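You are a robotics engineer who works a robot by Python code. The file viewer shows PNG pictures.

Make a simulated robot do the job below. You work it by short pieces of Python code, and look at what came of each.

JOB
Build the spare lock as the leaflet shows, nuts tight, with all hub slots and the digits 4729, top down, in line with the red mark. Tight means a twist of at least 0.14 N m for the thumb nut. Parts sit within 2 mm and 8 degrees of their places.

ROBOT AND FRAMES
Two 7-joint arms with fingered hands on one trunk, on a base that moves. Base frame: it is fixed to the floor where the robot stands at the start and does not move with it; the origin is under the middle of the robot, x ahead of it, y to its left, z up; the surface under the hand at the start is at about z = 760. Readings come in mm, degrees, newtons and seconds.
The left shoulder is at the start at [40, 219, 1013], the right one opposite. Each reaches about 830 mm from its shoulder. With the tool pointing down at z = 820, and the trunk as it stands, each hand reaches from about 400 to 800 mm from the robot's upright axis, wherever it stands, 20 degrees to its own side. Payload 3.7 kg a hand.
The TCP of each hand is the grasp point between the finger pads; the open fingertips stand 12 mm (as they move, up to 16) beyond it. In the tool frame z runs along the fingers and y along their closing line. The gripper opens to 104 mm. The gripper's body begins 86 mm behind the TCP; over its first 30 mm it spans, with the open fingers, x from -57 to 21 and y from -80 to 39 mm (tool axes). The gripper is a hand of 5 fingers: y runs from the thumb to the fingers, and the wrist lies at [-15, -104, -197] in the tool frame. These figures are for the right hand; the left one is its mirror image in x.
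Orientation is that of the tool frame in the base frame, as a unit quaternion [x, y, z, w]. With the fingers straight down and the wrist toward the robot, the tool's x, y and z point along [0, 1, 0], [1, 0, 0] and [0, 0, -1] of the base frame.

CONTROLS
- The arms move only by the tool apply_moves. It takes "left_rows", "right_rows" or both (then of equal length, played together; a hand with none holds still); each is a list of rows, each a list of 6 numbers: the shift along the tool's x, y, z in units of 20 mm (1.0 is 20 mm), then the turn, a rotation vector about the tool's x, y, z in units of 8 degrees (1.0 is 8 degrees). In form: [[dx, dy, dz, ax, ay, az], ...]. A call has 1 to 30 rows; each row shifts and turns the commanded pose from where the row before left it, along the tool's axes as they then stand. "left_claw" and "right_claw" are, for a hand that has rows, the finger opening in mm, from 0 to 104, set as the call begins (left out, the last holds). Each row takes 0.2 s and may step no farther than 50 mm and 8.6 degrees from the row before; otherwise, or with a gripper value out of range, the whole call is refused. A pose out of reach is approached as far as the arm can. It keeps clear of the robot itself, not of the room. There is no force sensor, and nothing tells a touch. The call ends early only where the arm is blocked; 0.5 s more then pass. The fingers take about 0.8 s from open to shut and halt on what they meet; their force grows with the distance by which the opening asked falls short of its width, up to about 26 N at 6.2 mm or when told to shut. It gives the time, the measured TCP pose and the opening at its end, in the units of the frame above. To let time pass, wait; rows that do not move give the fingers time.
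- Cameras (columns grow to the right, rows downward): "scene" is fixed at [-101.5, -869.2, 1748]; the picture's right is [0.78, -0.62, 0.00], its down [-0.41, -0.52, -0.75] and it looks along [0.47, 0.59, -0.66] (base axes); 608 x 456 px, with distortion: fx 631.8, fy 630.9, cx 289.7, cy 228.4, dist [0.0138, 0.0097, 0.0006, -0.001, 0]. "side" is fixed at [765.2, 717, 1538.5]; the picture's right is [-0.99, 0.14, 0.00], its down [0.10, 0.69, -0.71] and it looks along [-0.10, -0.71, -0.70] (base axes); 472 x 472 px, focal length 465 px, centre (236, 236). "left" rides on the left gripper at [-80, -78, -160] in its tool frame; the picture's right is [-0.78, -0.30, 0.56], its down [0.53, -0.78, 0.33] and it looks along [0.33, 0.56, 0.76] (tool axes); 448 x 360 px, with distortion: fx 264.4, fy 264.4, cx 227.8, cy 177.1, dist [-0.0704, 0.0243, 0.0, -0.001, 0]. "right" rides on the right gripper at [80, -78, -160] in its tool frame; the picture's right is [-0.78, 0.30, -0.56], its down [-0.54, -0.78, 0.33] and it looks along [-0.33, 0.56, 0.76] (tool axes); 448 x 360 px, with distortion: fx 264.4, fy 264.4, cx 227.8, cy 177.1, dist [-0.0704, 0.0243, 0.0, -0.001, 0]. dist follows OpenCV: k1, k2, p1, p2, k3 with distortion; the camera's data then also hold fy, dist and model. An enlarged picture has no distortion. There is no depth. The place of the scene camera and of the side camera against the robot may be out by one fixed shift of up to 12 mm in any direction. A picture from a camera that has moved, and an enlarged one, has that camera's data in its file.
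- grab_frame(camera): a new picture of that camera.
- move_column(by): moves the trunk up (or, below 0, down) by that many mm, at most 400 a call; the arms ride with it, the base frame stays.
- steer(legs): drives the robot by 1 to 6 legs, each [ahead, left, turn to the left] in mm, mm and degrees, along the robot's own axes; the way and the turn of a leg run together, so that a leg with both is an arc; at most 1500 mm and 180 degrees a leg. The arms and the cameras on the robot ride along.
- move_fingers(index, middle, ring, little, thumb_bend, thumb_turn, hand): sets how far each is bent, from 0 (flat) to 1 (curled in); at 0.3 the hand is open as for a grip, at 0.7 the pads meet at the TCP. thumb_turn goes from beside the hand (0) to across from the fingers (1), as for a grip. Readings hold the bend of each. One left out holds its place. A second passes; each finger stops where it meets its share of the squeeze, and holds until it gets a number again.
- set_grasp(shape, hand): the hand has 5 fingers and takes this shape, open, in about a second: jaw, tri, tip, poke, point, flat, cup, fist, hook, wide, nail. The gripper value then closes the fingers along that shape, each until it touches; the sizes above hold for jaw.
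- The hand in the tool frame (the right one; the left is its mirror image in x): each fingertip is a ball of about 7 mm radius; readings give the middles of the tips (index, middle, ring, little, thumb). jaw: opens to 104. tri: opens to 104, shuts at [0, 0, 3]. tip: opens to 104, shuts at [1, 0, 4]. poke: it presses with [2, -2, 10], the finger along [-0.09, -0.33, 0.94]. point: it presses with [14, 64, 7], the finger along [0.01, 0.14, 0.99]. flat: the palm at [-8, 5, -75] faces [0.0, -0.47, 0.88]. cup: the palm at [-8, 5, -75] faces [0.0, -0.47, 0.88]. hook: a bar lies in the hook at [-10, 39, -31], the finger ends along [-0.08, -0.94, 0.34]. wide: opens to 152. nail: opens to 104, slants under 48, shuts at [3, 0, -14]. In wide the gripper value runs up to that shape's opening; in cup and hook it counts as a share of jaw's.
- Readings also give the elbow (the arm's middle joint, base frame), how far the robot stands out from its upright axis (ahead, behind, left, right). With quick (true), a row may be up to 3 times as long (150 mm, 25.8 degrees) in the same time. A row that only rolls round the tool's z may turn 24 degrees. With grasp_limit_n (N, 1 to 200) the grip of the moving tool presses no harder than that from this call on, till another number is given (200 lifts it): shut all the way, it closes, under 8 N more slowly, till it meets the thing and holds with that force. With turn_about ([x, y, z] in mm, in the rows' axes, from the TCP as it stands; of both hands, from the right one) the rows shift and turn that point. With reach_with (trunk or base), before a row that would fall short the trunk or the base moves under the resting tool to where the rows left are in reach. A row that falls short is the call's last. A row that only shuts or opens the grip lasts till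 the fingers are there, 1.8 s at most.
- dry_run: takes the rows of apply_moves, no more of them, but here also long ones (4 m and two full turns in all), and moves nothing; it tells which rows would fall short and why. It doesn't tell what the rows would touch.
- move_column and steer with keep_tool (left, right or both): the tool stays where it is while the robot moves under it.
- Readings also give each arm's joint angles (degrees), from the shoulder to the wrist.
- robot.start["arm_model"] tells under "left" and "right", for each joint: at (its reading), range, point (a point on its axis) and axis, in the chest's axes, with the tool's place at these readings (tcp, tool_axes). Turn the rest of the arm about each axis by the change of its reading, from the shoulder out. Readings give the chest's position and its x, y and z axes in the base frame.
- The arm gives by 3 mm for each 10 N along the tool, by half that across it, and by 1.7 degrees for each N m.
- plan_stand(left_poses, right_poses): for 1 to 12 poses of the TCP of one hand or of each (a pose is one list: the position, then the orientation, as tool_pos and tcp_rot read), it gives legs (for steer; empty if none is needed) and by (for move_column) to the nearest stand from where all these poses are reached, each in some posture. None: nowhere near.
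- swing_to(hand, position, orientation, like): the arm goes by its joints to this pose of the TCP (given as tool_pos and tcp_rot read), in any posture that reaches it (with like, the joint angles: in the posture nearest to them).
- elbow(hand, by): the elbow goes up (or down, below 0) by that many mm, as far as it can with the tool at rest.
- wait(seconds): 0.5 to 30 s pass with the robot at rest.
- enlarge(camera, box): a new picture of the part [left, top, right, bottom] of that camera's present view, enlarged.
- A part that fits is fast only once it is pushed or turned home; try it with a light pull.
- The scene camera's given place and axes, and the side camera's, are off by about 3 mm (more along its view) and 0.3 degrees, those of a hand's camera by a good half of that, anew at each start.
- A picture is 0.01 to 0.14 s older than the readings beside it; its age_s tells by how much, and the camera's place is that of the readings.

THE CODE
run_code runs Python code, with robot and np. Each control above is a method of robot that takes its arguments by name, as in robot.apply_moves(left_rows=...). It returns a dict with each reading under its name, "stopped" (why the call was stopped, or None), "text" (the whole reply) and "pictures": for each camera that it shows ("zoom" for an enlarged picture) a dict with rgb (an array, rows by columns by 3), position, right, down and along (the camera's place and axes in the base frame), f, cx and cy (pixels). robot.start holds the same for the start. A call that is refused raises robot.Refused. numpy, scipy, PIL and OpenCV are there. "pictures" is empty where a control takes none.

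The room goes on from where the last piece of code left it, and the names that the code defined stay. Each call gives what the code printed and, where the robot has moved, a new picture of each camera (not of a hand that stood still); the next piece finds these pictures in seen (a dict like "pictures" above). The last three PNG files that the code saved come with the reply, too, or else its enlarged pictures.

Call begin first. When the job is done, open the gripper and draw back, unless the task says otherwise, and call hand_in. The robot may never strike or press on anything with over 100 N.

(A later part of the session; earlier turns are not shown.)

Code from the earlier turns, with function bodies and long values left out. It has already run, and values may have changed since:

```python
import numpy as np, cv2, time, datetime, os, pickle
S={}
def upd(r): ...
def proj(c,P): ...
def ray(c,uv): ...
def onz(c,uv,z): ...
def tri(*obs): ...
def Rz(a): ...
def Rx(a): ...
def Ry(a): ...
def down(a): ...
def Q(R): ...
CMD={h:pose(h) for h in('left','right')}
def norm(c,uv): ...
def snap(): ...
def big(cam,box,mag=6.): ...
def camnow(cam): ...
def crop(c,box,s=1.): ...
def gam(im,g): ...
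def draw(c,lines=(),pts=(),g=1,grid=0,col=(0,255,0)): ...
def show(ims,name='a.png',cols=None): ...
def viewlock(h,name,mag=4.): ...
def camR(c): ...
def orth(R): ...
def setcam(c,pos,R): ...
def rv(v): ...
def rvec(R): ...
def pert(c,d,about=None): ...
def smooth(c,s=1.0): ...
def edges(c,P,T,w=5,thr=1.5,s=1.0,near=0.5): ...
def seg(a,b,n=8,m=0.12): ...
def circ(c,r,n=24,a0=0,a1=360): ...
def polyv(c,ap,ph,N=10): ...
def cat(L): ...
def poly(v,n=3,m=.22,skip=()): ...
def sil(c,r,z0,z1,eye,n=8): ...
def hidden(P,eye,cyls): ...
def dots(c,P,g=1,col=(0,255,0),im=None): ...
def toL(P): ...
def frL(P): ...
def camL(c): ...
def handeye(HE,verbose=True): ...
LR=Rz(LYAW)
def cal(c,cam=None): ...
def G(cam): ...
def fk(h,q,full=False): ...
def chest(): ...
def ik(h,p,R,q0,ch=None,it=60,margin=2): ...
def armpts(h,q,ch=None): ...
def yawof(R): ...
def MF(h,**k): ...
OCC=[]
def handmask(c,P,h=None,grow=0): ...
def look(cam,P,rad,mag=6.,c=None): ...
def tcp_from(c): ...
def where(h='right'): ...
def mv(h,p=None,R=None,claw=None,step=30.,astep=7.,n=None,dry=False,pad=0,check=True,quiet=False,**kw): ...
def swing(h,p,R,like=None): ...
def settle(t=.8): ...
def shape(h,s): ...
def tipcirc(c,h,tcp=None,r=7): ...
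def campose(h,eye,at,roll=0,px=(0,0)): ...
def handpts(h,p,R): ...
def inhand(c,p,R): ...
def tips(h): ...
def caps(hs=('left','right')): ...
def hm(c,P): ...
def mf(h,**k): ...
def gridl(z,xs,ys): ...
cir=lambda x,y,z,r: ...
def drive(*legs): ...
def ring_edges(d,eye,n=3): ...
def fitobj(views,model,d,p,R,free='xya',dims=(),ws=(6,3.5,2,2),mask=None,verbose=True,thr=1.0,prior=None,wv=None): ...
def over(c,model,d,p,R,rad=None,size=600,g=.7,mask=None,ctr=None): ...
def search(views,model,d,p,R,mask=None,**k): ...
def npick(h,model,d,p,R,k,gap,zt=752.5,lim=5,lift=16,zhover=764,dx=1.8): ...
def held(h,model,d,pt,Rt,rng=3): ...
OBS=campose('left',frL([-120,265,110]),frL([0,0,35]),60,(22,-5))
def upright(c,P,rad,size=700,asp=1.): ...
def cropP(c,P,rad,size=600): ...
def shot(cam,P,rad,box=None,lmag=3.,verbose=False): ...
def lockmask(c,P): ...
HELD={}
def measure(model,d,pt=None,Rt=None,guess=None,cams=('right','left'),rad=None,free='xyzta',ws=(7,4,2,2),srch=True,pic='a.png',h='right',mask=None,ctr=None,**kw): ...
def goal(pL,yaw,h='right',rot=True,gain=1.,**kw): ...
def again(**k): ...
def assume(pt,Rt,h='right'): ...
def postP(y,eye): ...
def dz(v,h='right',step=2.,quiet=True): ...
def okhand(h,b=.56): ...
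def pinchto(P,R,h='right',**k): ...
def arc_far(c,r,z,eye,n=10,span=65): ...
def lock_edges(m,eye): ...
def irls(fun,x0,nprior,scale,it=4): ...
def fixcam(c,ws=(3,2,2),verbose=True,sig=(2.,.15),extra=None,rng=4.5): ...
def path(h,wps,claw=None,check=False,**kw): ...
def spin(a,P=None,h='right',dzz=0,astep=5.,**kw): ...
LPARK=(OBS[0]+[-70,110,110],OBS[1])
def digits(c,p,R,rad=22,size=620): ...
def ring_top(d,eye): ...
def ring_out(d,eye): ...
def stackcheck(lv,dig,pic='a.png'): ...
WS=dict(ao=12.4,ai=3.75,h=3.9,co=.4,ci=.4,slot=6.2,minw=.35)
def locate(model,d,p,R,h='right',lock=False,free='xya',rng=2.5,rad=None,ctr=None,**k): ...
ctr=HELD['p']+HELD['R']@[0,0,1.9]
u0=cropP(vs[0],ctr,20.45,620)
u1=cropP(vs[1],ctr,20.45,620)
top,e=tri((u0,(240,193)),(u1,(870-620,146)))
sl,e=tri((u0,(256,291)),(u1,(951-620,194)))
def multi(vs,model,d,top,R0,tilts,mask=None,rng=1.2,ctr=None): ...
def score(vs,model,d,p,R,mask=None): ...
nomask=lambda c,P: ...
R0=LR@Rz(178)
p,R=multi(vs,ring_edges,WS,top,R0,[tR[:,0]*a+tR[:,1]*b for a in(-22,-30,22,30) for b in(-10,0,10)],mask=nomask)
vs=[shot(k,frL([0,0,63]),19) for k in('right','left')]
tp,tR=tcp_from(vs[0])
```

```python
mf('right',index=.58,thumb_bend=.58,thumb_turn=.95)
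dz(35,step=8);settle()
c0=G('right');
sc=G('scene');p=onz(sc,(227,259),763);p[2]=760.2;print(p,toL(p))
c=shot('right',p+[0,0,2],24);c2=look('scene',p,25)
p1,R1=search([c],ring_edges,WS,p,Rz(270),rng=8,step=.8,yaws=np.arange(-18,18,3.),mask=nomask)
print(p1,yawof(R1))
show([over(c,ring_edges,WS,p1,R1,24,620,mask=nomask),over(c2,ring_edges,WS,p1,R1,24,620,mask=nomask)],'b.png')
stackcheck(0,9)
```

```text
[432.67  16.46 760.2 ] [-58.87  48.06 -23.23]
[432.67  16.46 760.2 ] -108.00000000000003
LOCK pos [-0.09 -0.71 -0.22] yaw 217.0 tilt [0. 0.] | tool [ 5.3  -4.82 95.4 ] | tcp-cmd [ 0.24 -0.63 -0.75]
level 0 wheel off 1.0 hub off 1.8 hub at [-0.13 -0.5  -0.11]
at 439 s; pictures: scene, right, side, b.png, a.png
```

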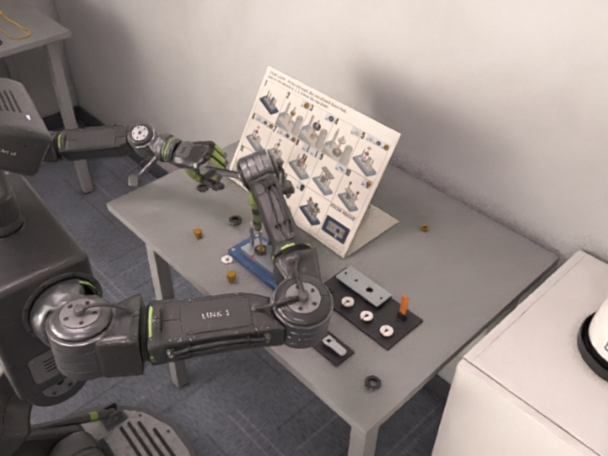

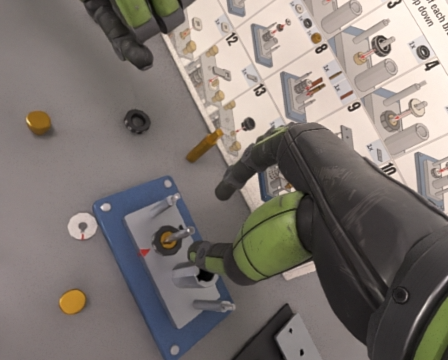

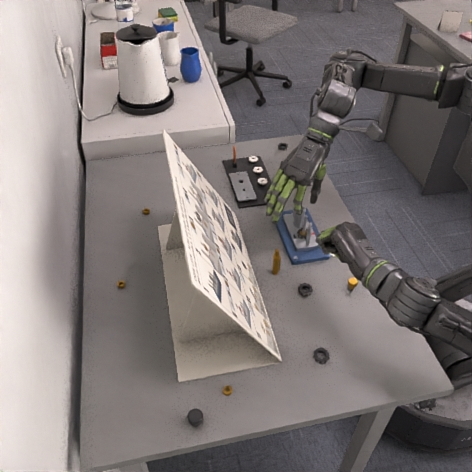

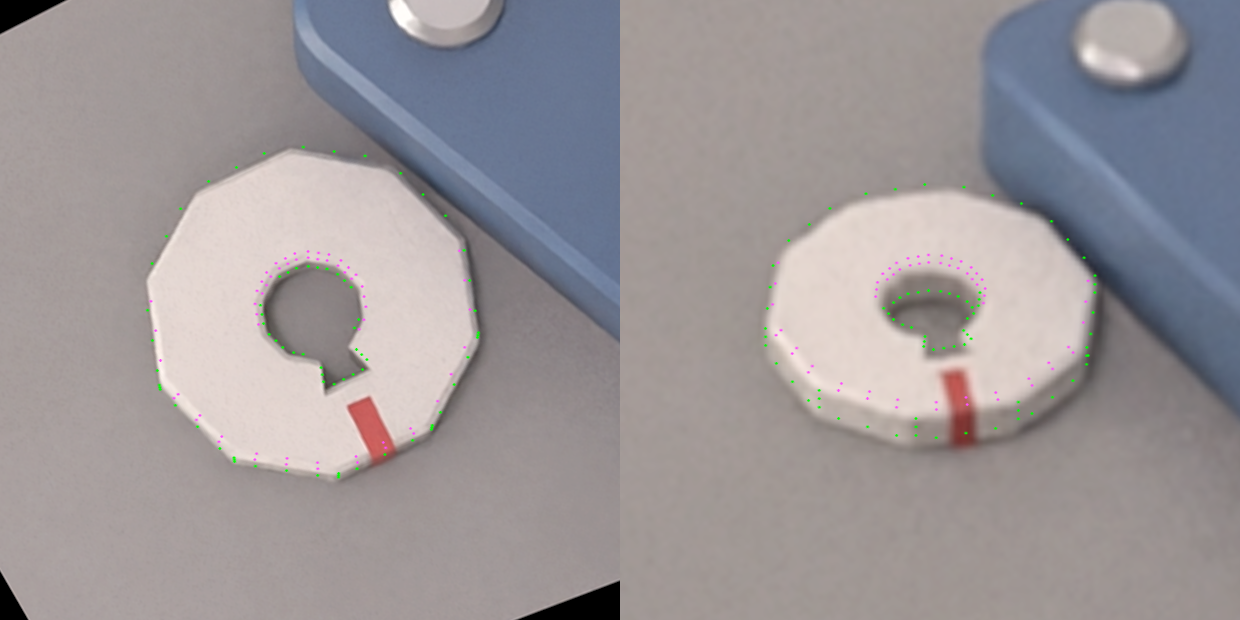

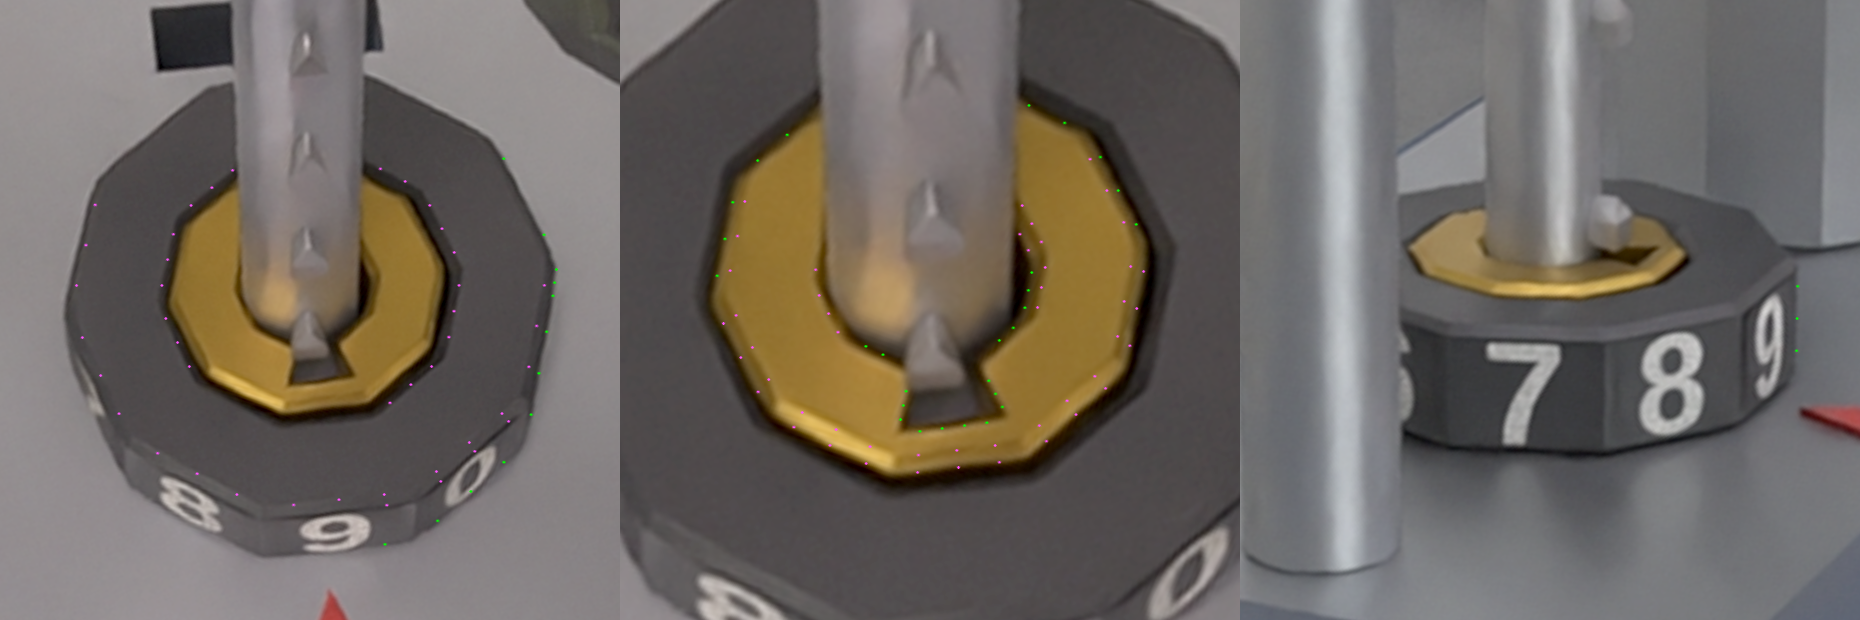

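```python
OCC[:]=[(0,0,14,0,7.5)]
pw,Rw,_=fitobj([c,c2],ring_edges,WS,p1,R1,'xyza',mask=nomask)
mv('left',*LPARK)
shape('right','poke');settle();print(S['right_fingertips'])
Rg=down(55)
POKE=np.array(S['right_fingertips'][0])
mv('right',pw+[0,0,120]-Rg@POKE,Rg)
mv('right',pw+[0,0,25]-Rg@POKE,Rg,step=15);settle()
print(S['right_fingertips'])
c=look('right',pw+[0,0,8],26)
pw2,Rw,_=fitobj([c],ring_edges,WS,*search([c],ring_edges,WS,pw,Rw,yaws=[0],mask=nomask),'xya',mask=nomask);tp,tR=tcp_from(c)
tipc=tp+tR@np.array(S['right_fingertips'][0]);print(tipc-pw2)
cc=dict(c);cc['rgb']=draw(c,tipcirc(c,'right')[:1],col=(255,0,0))
show(over(cc,ring_edges,WS,pw2,Rw,30,700,mask=nomask))
```

```text
p [432.63  16.24 759.64] yaw -110.0 tilt [0. 0.] {} med 0.47 n [102, 77] in 0.73 sd [0.03 0.04 0.09 0.21]
left at [438.2 218.5 991.2] err [-0.96  0.18 -0.82] ang [-0.16 -0.01  0.08] w 0.0 q [ 41  85 -31 116 158 -39 -91]
[[2.7, -1.5, 3.1], [-9.3, -4.2, -46.1], [-25.4, -7.3, -54.6], [-36.6, -8.8, -61.3], [6.1, -2.6, -41.2]]
right at [436.9  17.2 884.5] err [1.2  1.28 1.76] ang [ 0.07 -0.14 -0.17] w 0.0 q [ 88  29 -75 111  76 -70  28]
right at [435.7  14.5 789.1] err [-0.   -1.42  1.36] ang [ 0.08 -0.51 -0.28] w 0.0 q [ 77  31 -81 113  63 -63  29]
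[[3.1, -0.2, 3.0], [-9.3, -4.2, -46.1], [-25.4, -7.3, -54.6], [-38.3, -8.8, -61.8], [6.1, -2.6, -41.2]]
p [433.67  15.79 759.64] yaw -109.8 tilt [0. 0.] {} med 0.45 n [127] in 0.71 sd [0.02 0.02 0.18]
[-0.47  0.46 26.38]
at 447 s; pictures: scene, right, left, side, a.png
```

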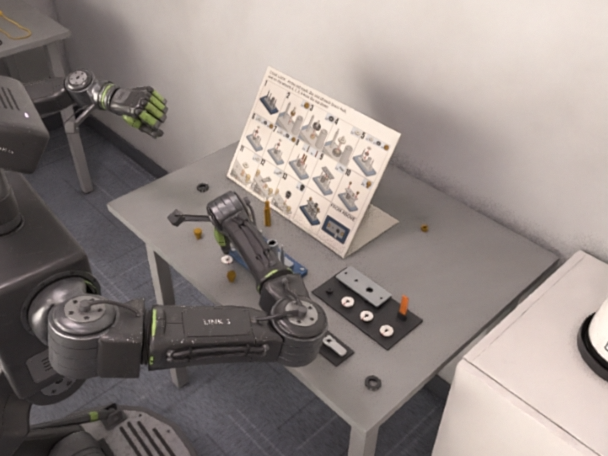

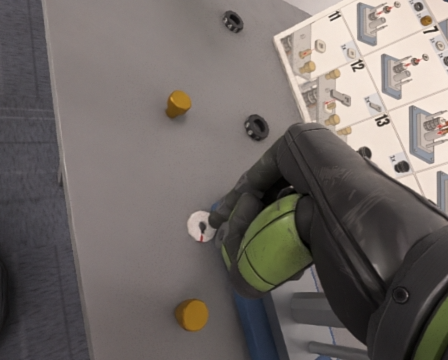

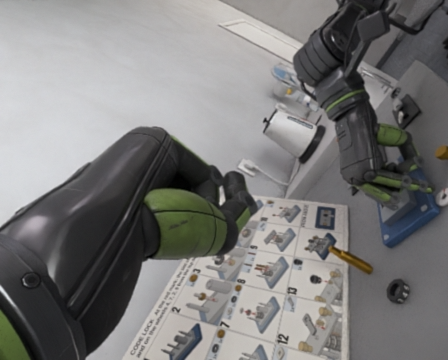

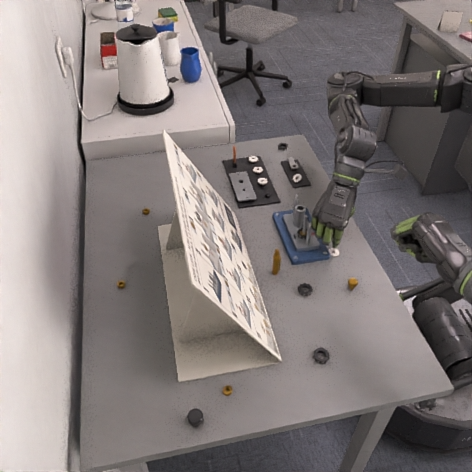

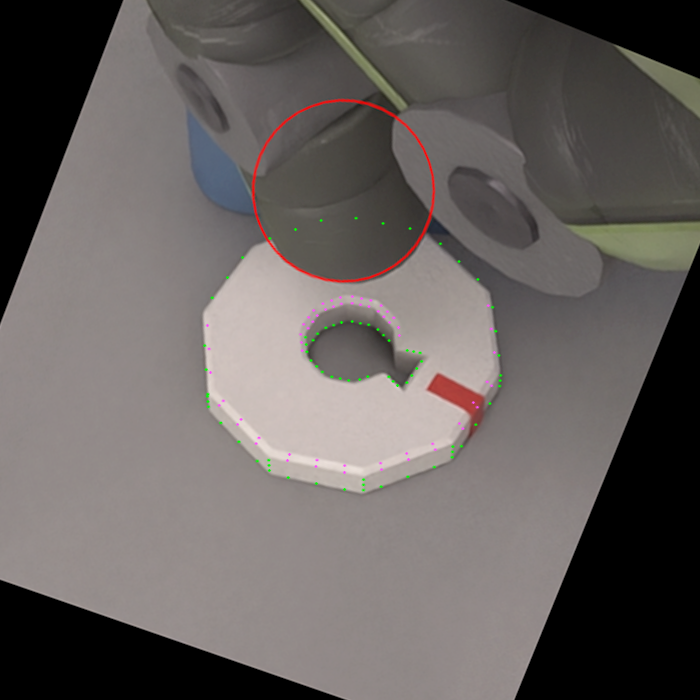

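```python
cp,cR=CMD['right'];POKE=np.array([2.9,-.8,3.0]);tipcmd=cp+cR@POKE
Rg=cR@Ry(-15);print(Rg[:,2], -Rg[:,2]@cR[:,0])
assert -Rg[:,2]@cR[:,0]>0
tipcmd=tipcmd+[.4,-.4,0]
mv('right',tipcmd-Rg@POKE,Rg);settle(.5)
mv('right',tipcmd+[0,0,-14]-Rg@POKE,Rg,step=5,quiet=True)
mv('right',tipcmd+[0,0,-17.8]-Rg@POKE,Rg,step=1.5);settle(.5);print(S['right_fingertips'][0])
mv('right',CMD['right'][0]+[-10,10,0],step=3);settle(.5)
c=look('right',pw2+[-8,8,5],28);show(cropP(c,pw2+[-8,8,5],32,600))
```

```text
[ 0.21 -0.15 -0.97] 0.25881904510252074
right at [435.6  14.7 788. ] err [ 0.21 -1.32 -0.39] ang [ 0.18 -0.01 -0.21] w 0.0 q [ 80  27 -86 118  49 -71  36]
right at [436.2  16.4 775.5] err [0.81 0.38 4.91] ang [ 0.45 -0.21 -0.05] w 0.0 q [ 79  27 -87 118  46 -70  36]
[1.7, -0.1, 3.2]
right at [427.4  26.3 775.9] err [2.01 0.28 5.31] ang [ 0.26 -0.51 -0.16] w 0.0 q [ 78  25 -88 118  45 -72  38]
at 454 s; pictures: scene, right, side, a.png
```

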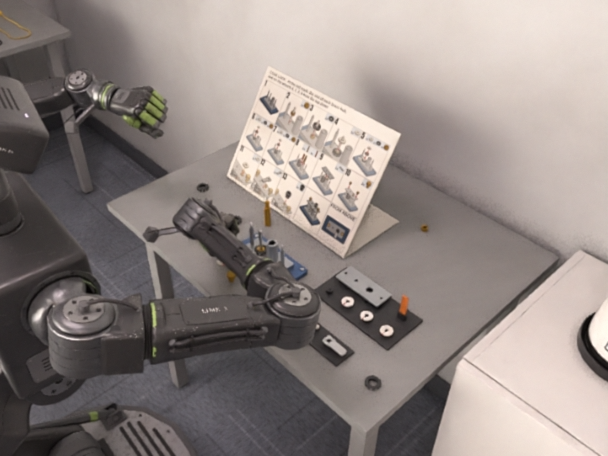

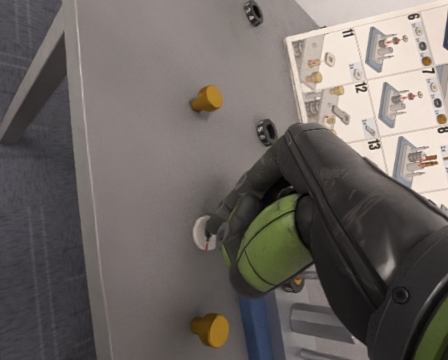

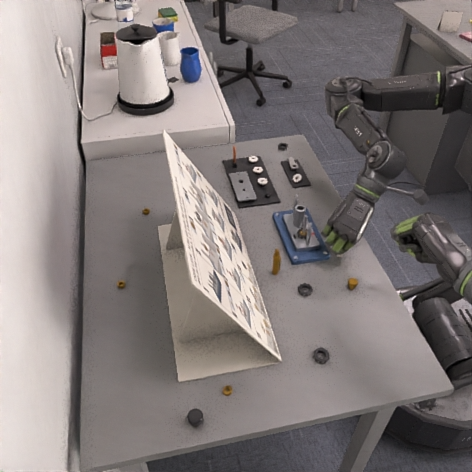

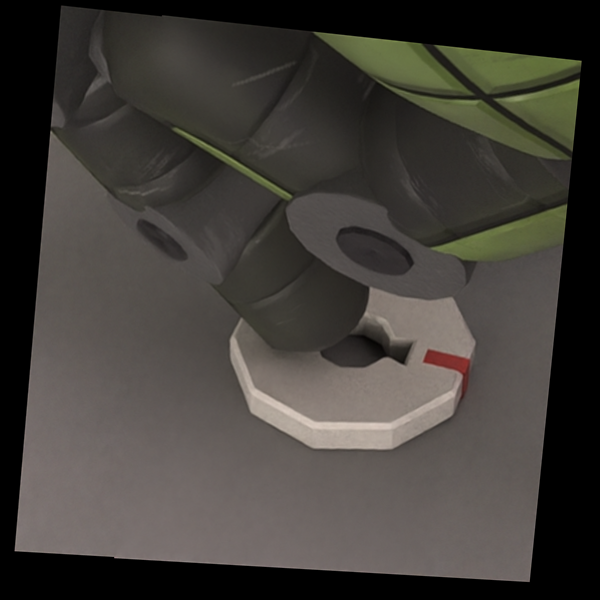

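```python
mv('right',CMD['right'][0]+[0,0,3],step=2,quiet=True)
mv('right',CMD['right'][0]+[-6,36,0],step=4);settle(.5)
dz(45,step=10)
mv('right',CMD['right'][0]+[0,0,20],down(36))
shape('right','nail');mv('right',claw=35,grasp_limit_n=200);settle(1)
g=np.array([417,62,760.])
c=look('right',g,30)
p,R=search([c],ring_edges,WS,g,Rz(250),rng=10,step=.8,yaws=np.arange(-18,18,3.),mask=nomask)
p,R,_=fitobj([c],ring_edges,WS,p,R,'xya')
show(over(c,ring_edges,WS,p,R,24,600))
```

```text
right at [419.5  61.6 773. ] err [ 0.11 -0.42 -0.59] ang [-0.12 -0.15 -0.12] w 0.0 q [ 78  18 -88 115  44 -75  40]
right at [421.4  61.6 837.9] err [ 2.01 -0.42 -0.69] ang [ 0.05  0.1  -0.36] w 0.0 q [ 80  18 -76 114  55 -83  57]
right at [421.3  61.7 837.9] err [ 1.91 -0.32 -0.69] ang [-0.05 -0.1  -0.36] w 34.5 q [ 81  18 -76 114  55 -83  57]
p [418.3   51.67 760.  ] yaw -108.9 tilt [0. 0.] {} med 0.49 n [121] in 0.80 sd [0.02 0.02 0.34]
at 466 s; pictures: scene, right, side, a.png
```

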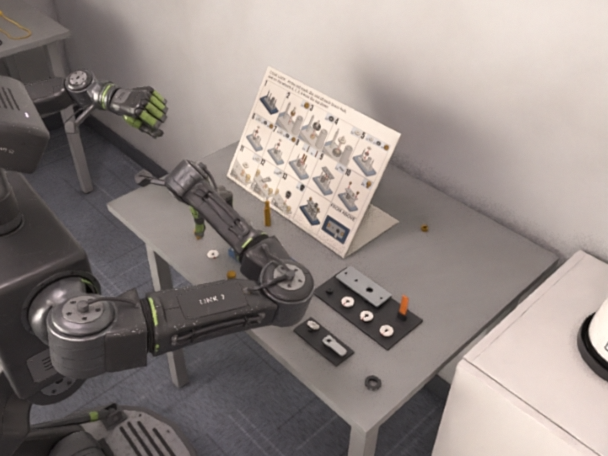

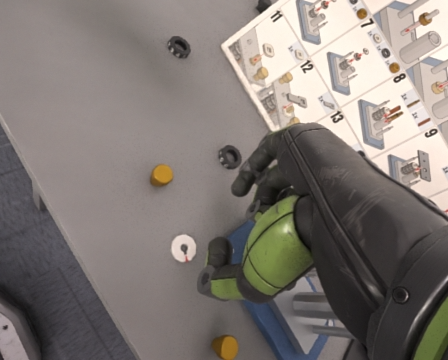

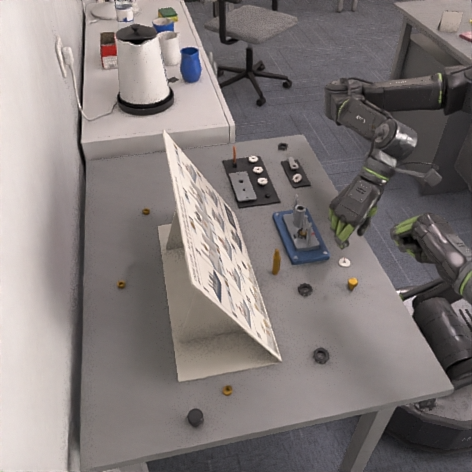

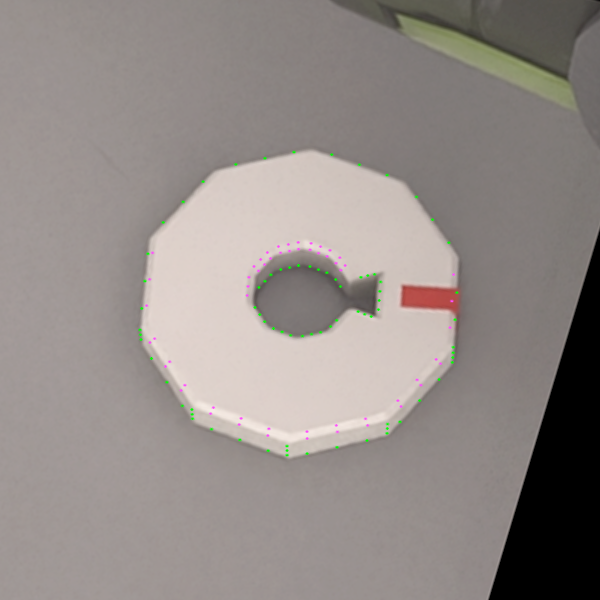

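```python
mv('right',[p[0],p[1],815],down(71))
c1,(c2,p2,R2,ptS,RtS)=npick('right',ring_edges,WS,p,R,-180,35)
show([draw(cropP(c1,p+[0,0,2],22,620),g=.7),over(c2,ring_edges,WS,p2,R2,22,620)])
```

```text
right at [419.6  50.1 815.1] err [ 1.3  -1.57  0.1 ] ang [ 0.    0.   -0.23] w 35.0 q [ 78  25 -76 108  75 -65  11]
p [418.53  51.34 759.6 ] yaw -108.1 tilt [0. 0.] {} med 0.25 n [115] in 0.82 sd [0.11 0.06 0.21 0.16]
off [  1.69  -0.96 -17.77]
right at [422.3  50.4 753.2] err [ 0.45 -0.2   0.7 ] ang [-0.1   0.13 -0.19] w 35.0 q [ 71  25 -80 105  70 -60   7]
w 34.8 index [2.1, 24.3, -14.7] thumb [2.5, -24.6, -14.7] bend [0.68, 0.93, 0.95, 0.96, 0.48, 1.0]
w 19.2 index [2.7, 16.7, -14.0] thumb [3.2, -18.5, -15.3] bend [0.72, 0.99, 1.0, 1.0, 0.5, 1.0]
w 19.0 index [2.8, 15.8, -14.1] thumb [2.4, -19.2, -14.6] bend [0.72, 0.99, 1.0, 1.0, 0.5, 1.0]
p [419.42  50.45 773.05] yaw -106.7 tilt [-7.67  1.43] {} med 0.29 n [96] in 0.75 sd [0.18 0.1  0.28 0.46 0.35 0.2 ]
in tool: origin [ 2.81 -0.81 -3.96] axis tilt [-7.84  1.16] yaw vs tool 181.5
at 476 s; pictures: scene, right, side, a.png
```

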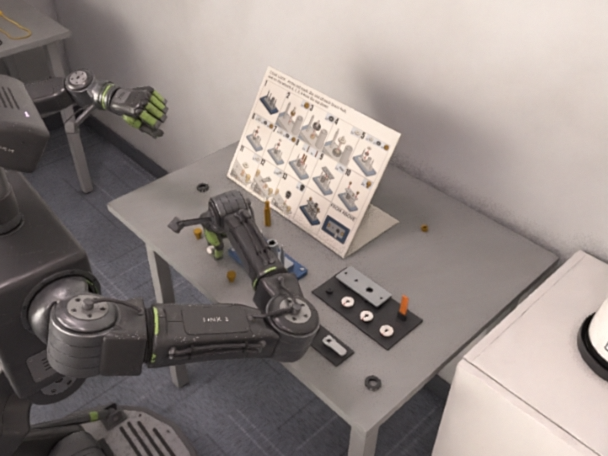

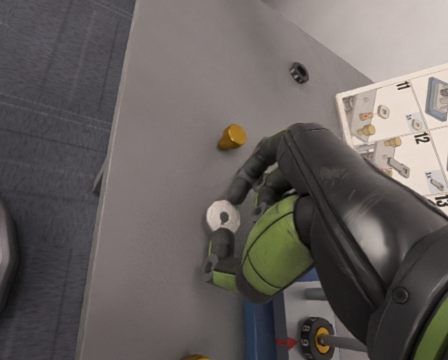

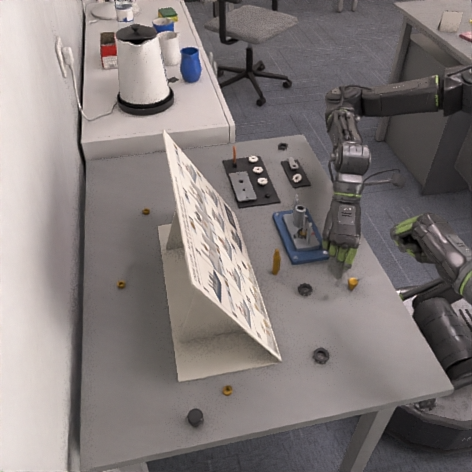

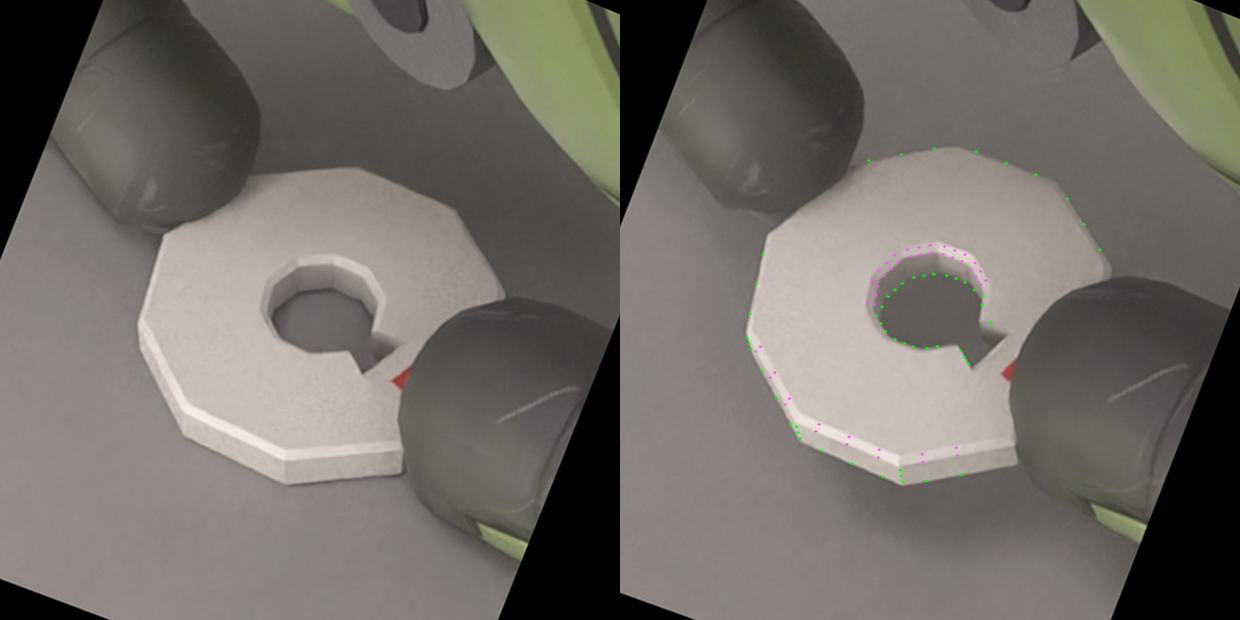

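```python
assume(ptS,RtS)
dz(20,step=5)
mv('left',OBS[0]+[-75,90,20],OBS[1]);settle()
c,p2,R2,ptS,RtS=held('right',ring_edges,WS,ptS,RtS)
cl=look('left',p2,30)
show([over(c,ring_edges,WS,p2,R2,22,700),draw(cropP(cl,p2+[0,0,6],30,700),g=.7)])
```

```text
left at [433.5 197.9 899.8] err [-0.66 -0.42 -2.22] ang [-0.26 -0.02  0.05] w 0.0 q [  20   81  -27  118  161  -32 -110]
p [417.88  49.18 792.72] yaw -106.7 tilt [-8.14  1.23] {} med 0.33 n [100] in 0.70 sd [0.18 0.11 0.29 0.45 0.36 0.23]
in tool: origin [ 2.83 -0.9  -4.03] axis tilt [-8.21  1.43] yaw vs tool 181.5
at 479 s; pictures: scene, right, left, side, a.png
```

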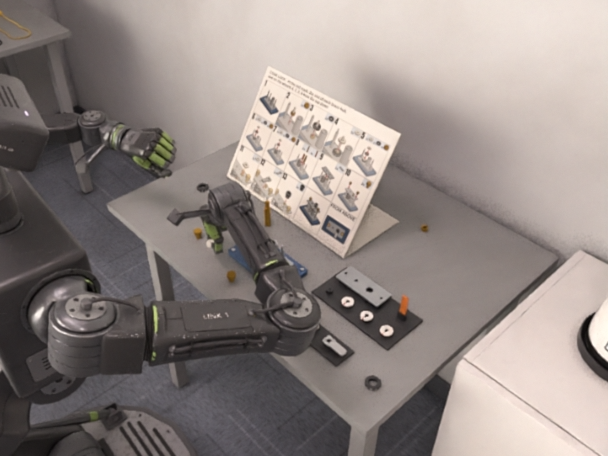

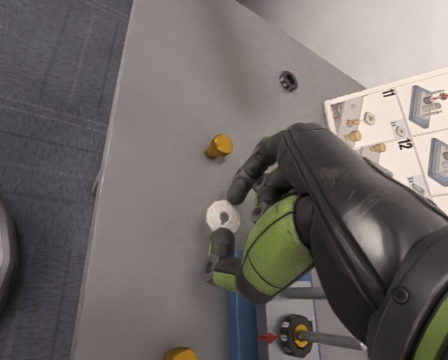

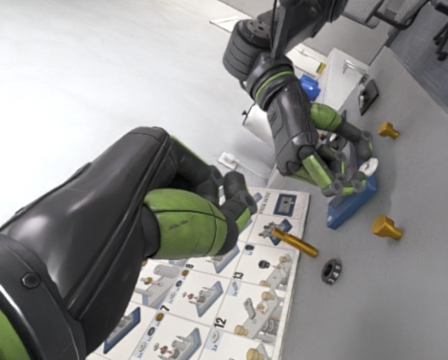

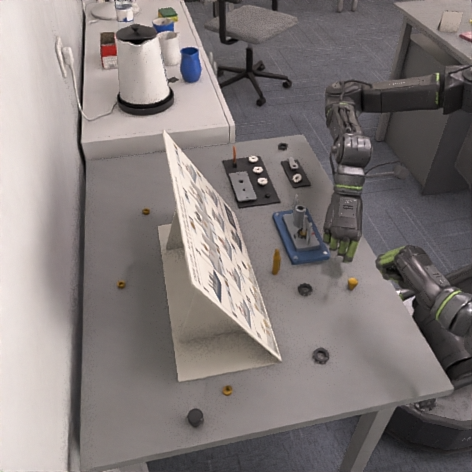

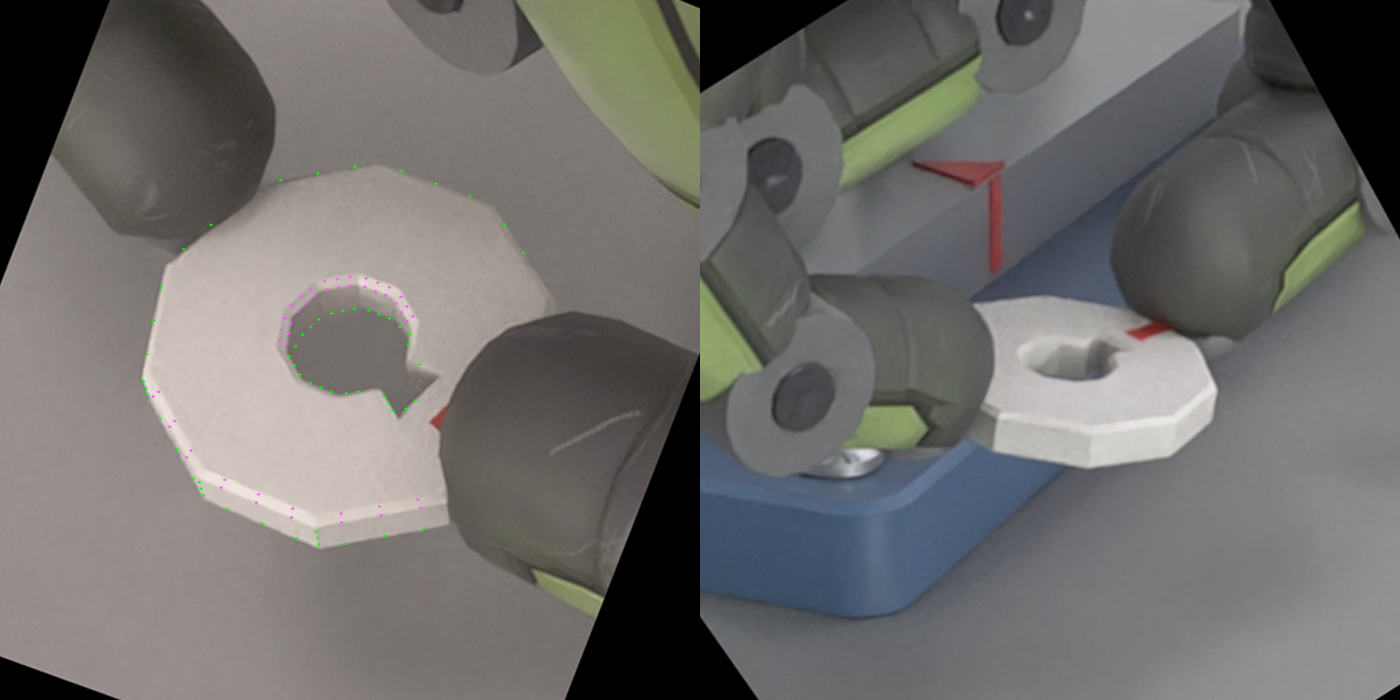

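```python
dz(85,step=12)
assume(ptS,RtS)
goal([-20,20,95],215);goal([0,0,85],180)
mv('left',OBS[0]+[0,0,30],OBS[1]);mv('left',*OBS)
goal([0,0,66],180,step=6);settle(1)
measure(ring_edges,WS,ptS,RtS,pic=None)
def centre(z,yaw,xy=(0,0),tol=.3,n=5,ttol=1.2,**k):
    for i in range(n):
        e=toL(HELD['p']);RL=LR.T@HELD['R'];t=np.linalg.norm(RL[:2,2])*57.3;ey=(yawof(RL)-yaw+180)%360-180
        d=np.array(xy)-e[:2]
        if i and np.linalg.norm(d)<tol and t<ttol and abs(ey)<2 and abs(e[2]-z)<.9:return True
        g=1 if np.linalg.norm(d)>1.2 else .75
        goal([*(e[:2]+g*d),z],yaw,rot=(t>.7 or abs(ey)>.8),step=2,quiet=True);settle(.7);again(**k)
    e=toL(HELD['p']);return np.linalg.norm(np.array(xy)-e[:2])<tol
print(centre(61,180))
```

```text
right at [475.3 -11.6 873.6] err [-0.18 -1.64 -0.41] ang [-0.14 -0.19  0.12] w 19.0 q [ 84  32 -72 106  74 -73  38]
right at [496.3 -29.  864. ] err [ 0.51  0.36 -0.01] ang [ 0.23 -0.13 -0.41] w 17.8 q [ 85  29 -75 110  57 -87  77]
left at [510.  106.5 909.9] err [ 0.84 -1.82 -2.12] ang [-0.12 -0.16  0.01] w 0.0 q [ 52  59 -50 110 126 -27 -76]
left at [508.7 105.5 880.2] err [-0.46 -2.82 -1.82] ang [-0.23 -0.06 -0.06] w 0.0 q [ 45  57 -47 109 128 -27 -83]
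right at [494.9 -30.6 845.1] err [-0.89 -1.24  0.09] ang [ 0.23  0.01 -0.16] w 19.3 q [ 82  30 -76 110  54 -85  78]
LOCK pos [-1.35 -1.55 66.  ] yaw 178.4 tilt [0.74 4.76] | tool [ 2.85 -1.23 -3.78] | tcp-cmd [-0.89 -1.68  0.24]
LOCK pos [-0.59  0.91 60.18] yaw 180.0 tilt [-0.18 -0.42] | tool [ 2.93 -1.3  -3.56] | tcp-cmd [-1.46 -0.93 -0.39]
LOCK pos [-0.26 -0.9  61.11] yaw 181.8 tilt [ 0.26 -0.08] | tool [ 2.63 -1.23 -3.43] | tcp-cmd [-1.58 -1.81 -0.09]
LOCK pos [-0.48 -0.44 60.94] yaw 180.6 tilt [-0.21  0.64] | tool [ 2.61 -1.19 -3.46] | tcp-cmd [-2.   -2.04 -0.16]
LOCK pos [ 0.47  0.26 60.83] yaw 180.7 tilt [0.21 1.2 ] | tool [ 2.63 -1.23 -3.53] | tcp-cmd [-1.4  -1.64 -0.4 ]
LOCK pos [ 0.16  1.05 60.84] yaw 180.5 tilt [0.01 0.26] | tool [ 2.73 -1.24 -3.47] | tcp-cmd [-1.42 -0.78 -0.52]
False
at 495 s; pictures: scene, right, left, side, a.png
```

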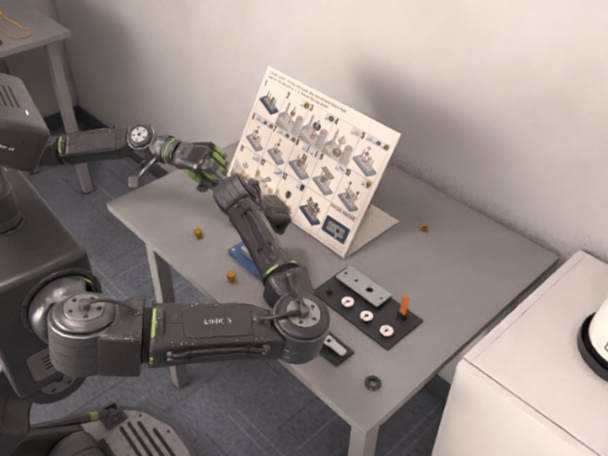

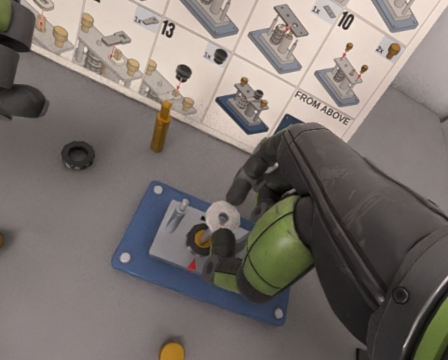

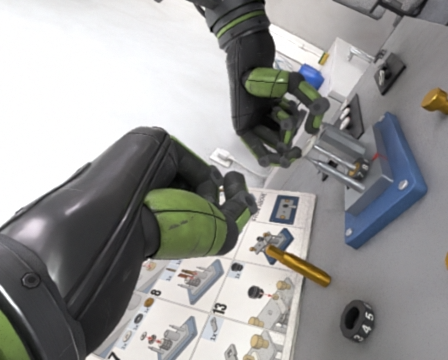

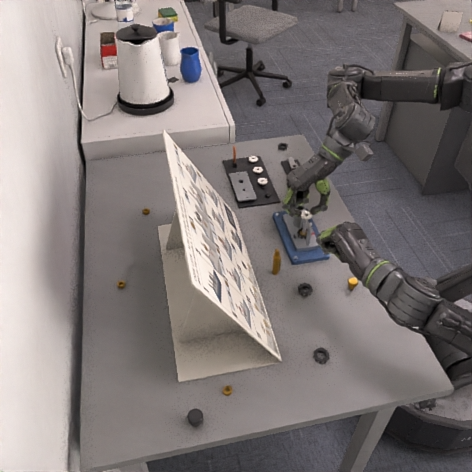

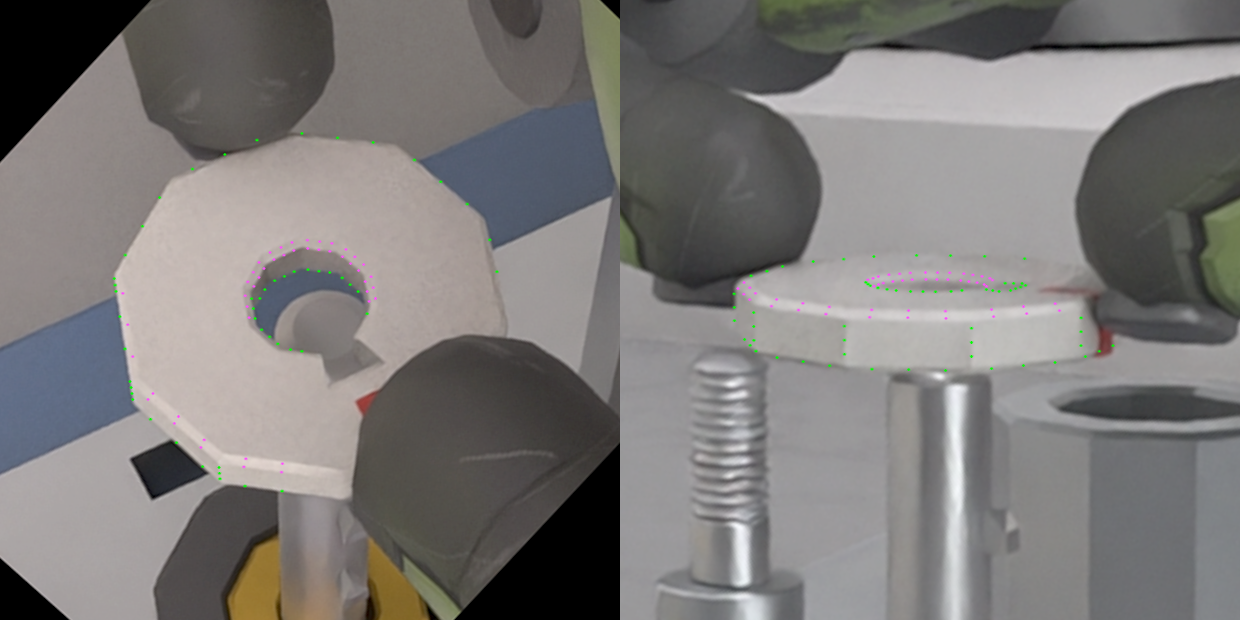

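```python
def col(by,t=.8):
    r=upd(robot.move_column(by=float(by)));settle(t)
    for h in('left','right'):CMD[h]=(CMD[h][0]+[0,0,by],CMD[h][1])
    for k in('p','tp'):HELD[k]=HELD[k]+[0,0,by]
    print('col',by,'chest',S['chest position']);return r
for b in(4,-2,-2,2,-1):
    col(b);again(pic=None,srch=False)
```

```text
col 4 chest [3.0, 1.6, 1024.4]
LOCK pos [ 0.32  1.08 65.  ] yaw 180.7 tilt [0.39 0.5 ] | tool [ 2.88 -1.27 -3.43] | tcp-cmd [-1.22 -0.9  -0.35]
col -2 chest [3.0, 1.6, 1024.4]
LOCK pos [ 0.19  1.6  63.69] yaw 178.9 tilt [ 0.78 -0.05] | tool [ 3.47 -1.17 -3.53] | tcp-cmd [-1.48 -0.93  0.08]
col -2 chest [3.5, 0.8, 1021.5]
LOCK pos [ 0.4   1.49 61.47] yaw 178.8 tilt [ 0.36 -0.35] | tool [ 3.45 -1.09 -3.44] | tcp-cmd [-1.34 -1.04 -0.03]
col 2 chest [3.5, 0.8, 1021.5]
LOCK pos [ 0.6   1.45 63.51] yaw 178.7 tilt [ 0.84 -0.16] | tool [ 3.48 -1.14 -3.51] | tcp-cmd [-1.09 -1.08 -0.06]
col -1 chest [3.5, 0.8, 1021.5]
LOCK pos [ 0.27  1.99 62.21] yaw 179.1 tilt [ 0.6  -0.07] | tool [ 3.39 -1.01 -3.3 ] | tcp-cmd [-1.59 -0.52 -0.14]
at 502 s; pictures: scene, side, 1183_zoom.png, 1185_zoom.png, 1186_zoom.png
```

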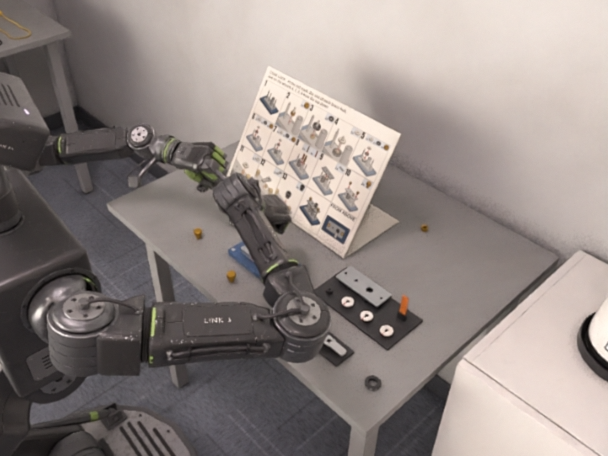

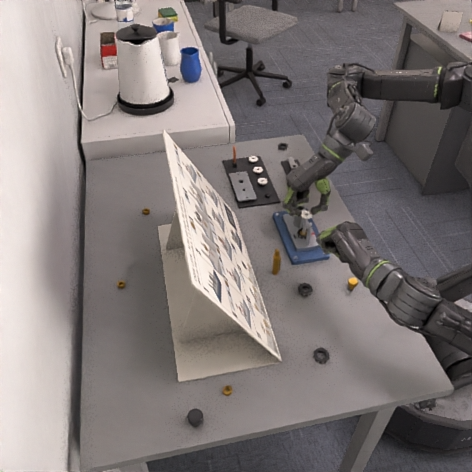

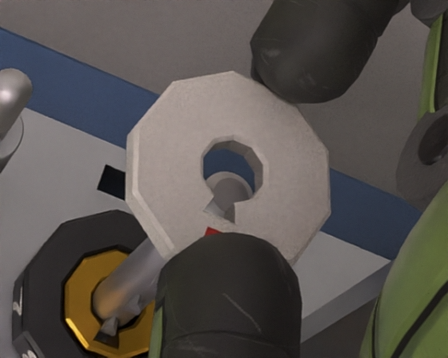

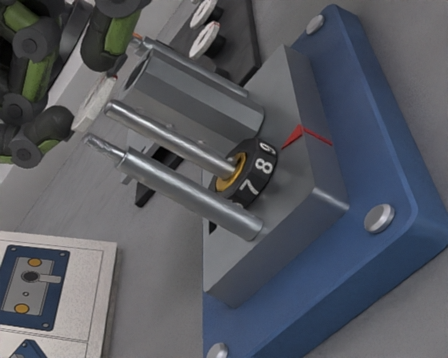

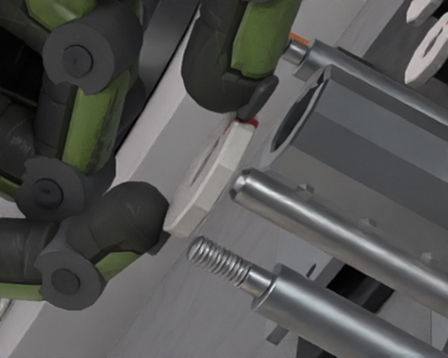

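```python
def centre(z,yaw,xy=(0,0),tol=.35,n=8,ttol=1.8,ytol=2.5,ztol=.9,**k):
    k.setdefault('srch',False)
    for i in range(n+1):
        e=toL(HELD['p']);RL=LR.T@HELD['R'];t=np.linalg.norm(RL[:2,2])*57.3;ey=(yawof(RL)-yaw+180)%360-180
        d=np.array(xy)-e[:2]
        if np.linalg.norm(d)<tol and t<ttol and abs(ey)<ytol and abs(e[2]-z)<ztol:return True
        if i==n:return False
        g=1 if np.linalg.norm(d)>1.5 else .65
        goal([*(e[:2]+g*d),z],yaw,rot=(t>ttol*.8 or abs(ey)>ytol*.8),step=2,quiet=True);settle(.8);again(**k)
ok=centre(61,180)
if ok:
    col(58.2-toL(HELD['p'])[2]);again()
```

```text
LOCK pos [-0.51 -1.39 61.15] yaw 180.2 tilt [1.18 0.46] | tool [ 3.12 -1.07 -3.48] | tcp-cmd [-1.94 -1.64 -0.11]
LOCK pos [ 0.2   0.25 61.05] yaw 180.3 tilt [0.72 0.27] | tool [ 3.14 -1.05 -3.47] | tcp-cmd [-1.64 -0.89 -0.05]
col -2.8471876171505883 chest [3.5, 1.0, 1020.4]
LOCK pos [ 0.58  0.02 58.78] yaw 180.0 tilt [1.09 0.22] | tool [ 3.07 -0.99 -3.28] | tcp-cmd [-1.3  -1.07  0.72]
at 507 s; pictures: scene, right, side, a.png
```

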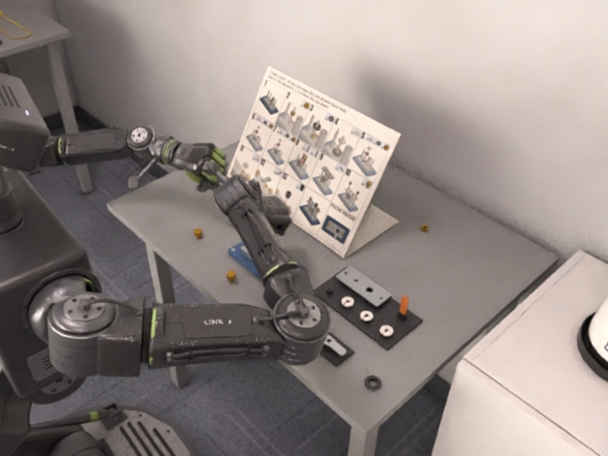

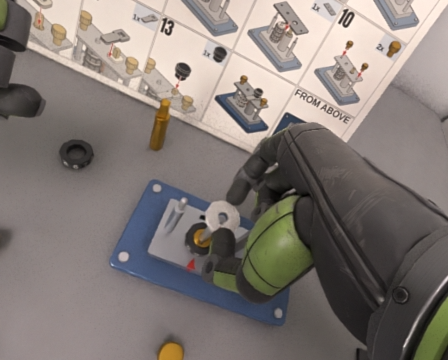

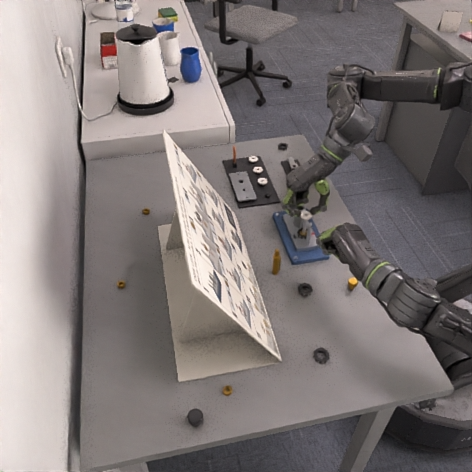

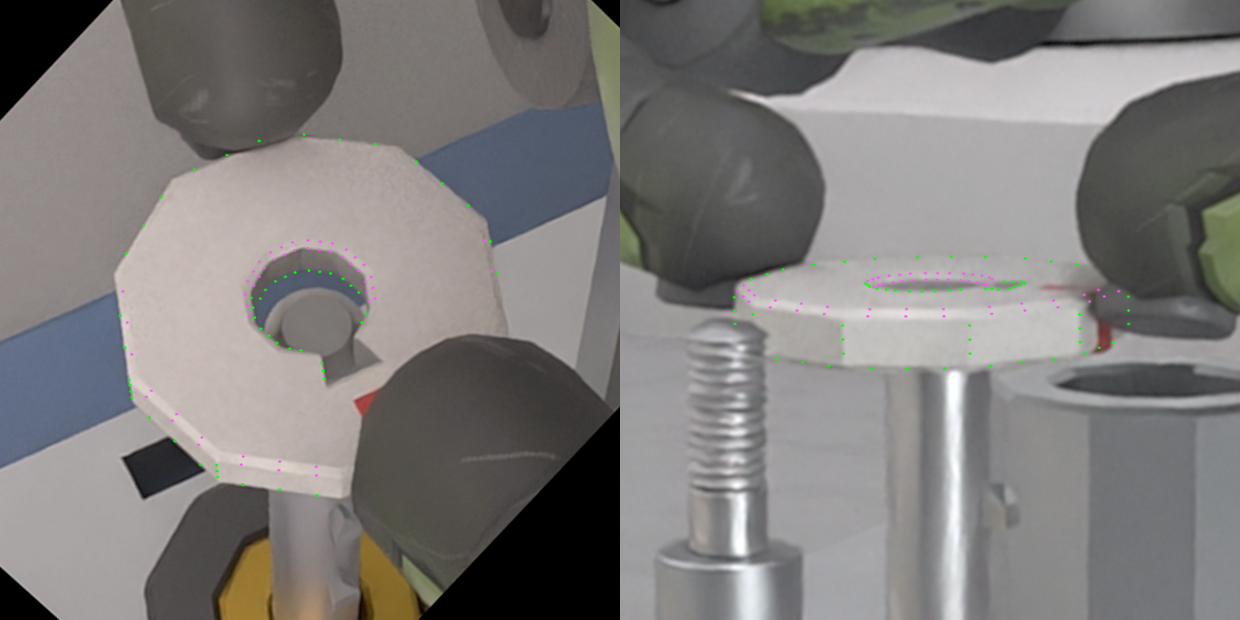

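```python
col(-2);again(srch=False,pic='b.png')
if toL(HELD['p'])[2]<57.6:
    col(-3);again(srch=False)
```

```text
col -2 chest [2.5, 1.2, 1018.3]
LOCK pos [ 0.41 -0.08 56.55] yaw 180.4 tilt [ 0.73 -0.55] | tool [ 3.14 -1.13 -3.43] | tcp-cmd [-1.33 -1.21  0.33]
col -3 chest [3.2, 1.1, 1012.9]
LOCK pos [ 0.18 -0.2  53.3 ] yaw 179.2 tilt [-1.36 -0.11] | tool [ 3.27 -1.6  -3.3 ] | tcp-cmd [-1.08 -1.49  0.17]
at 510 s; pictures: scene, right, left, side, b.png, a.png
```

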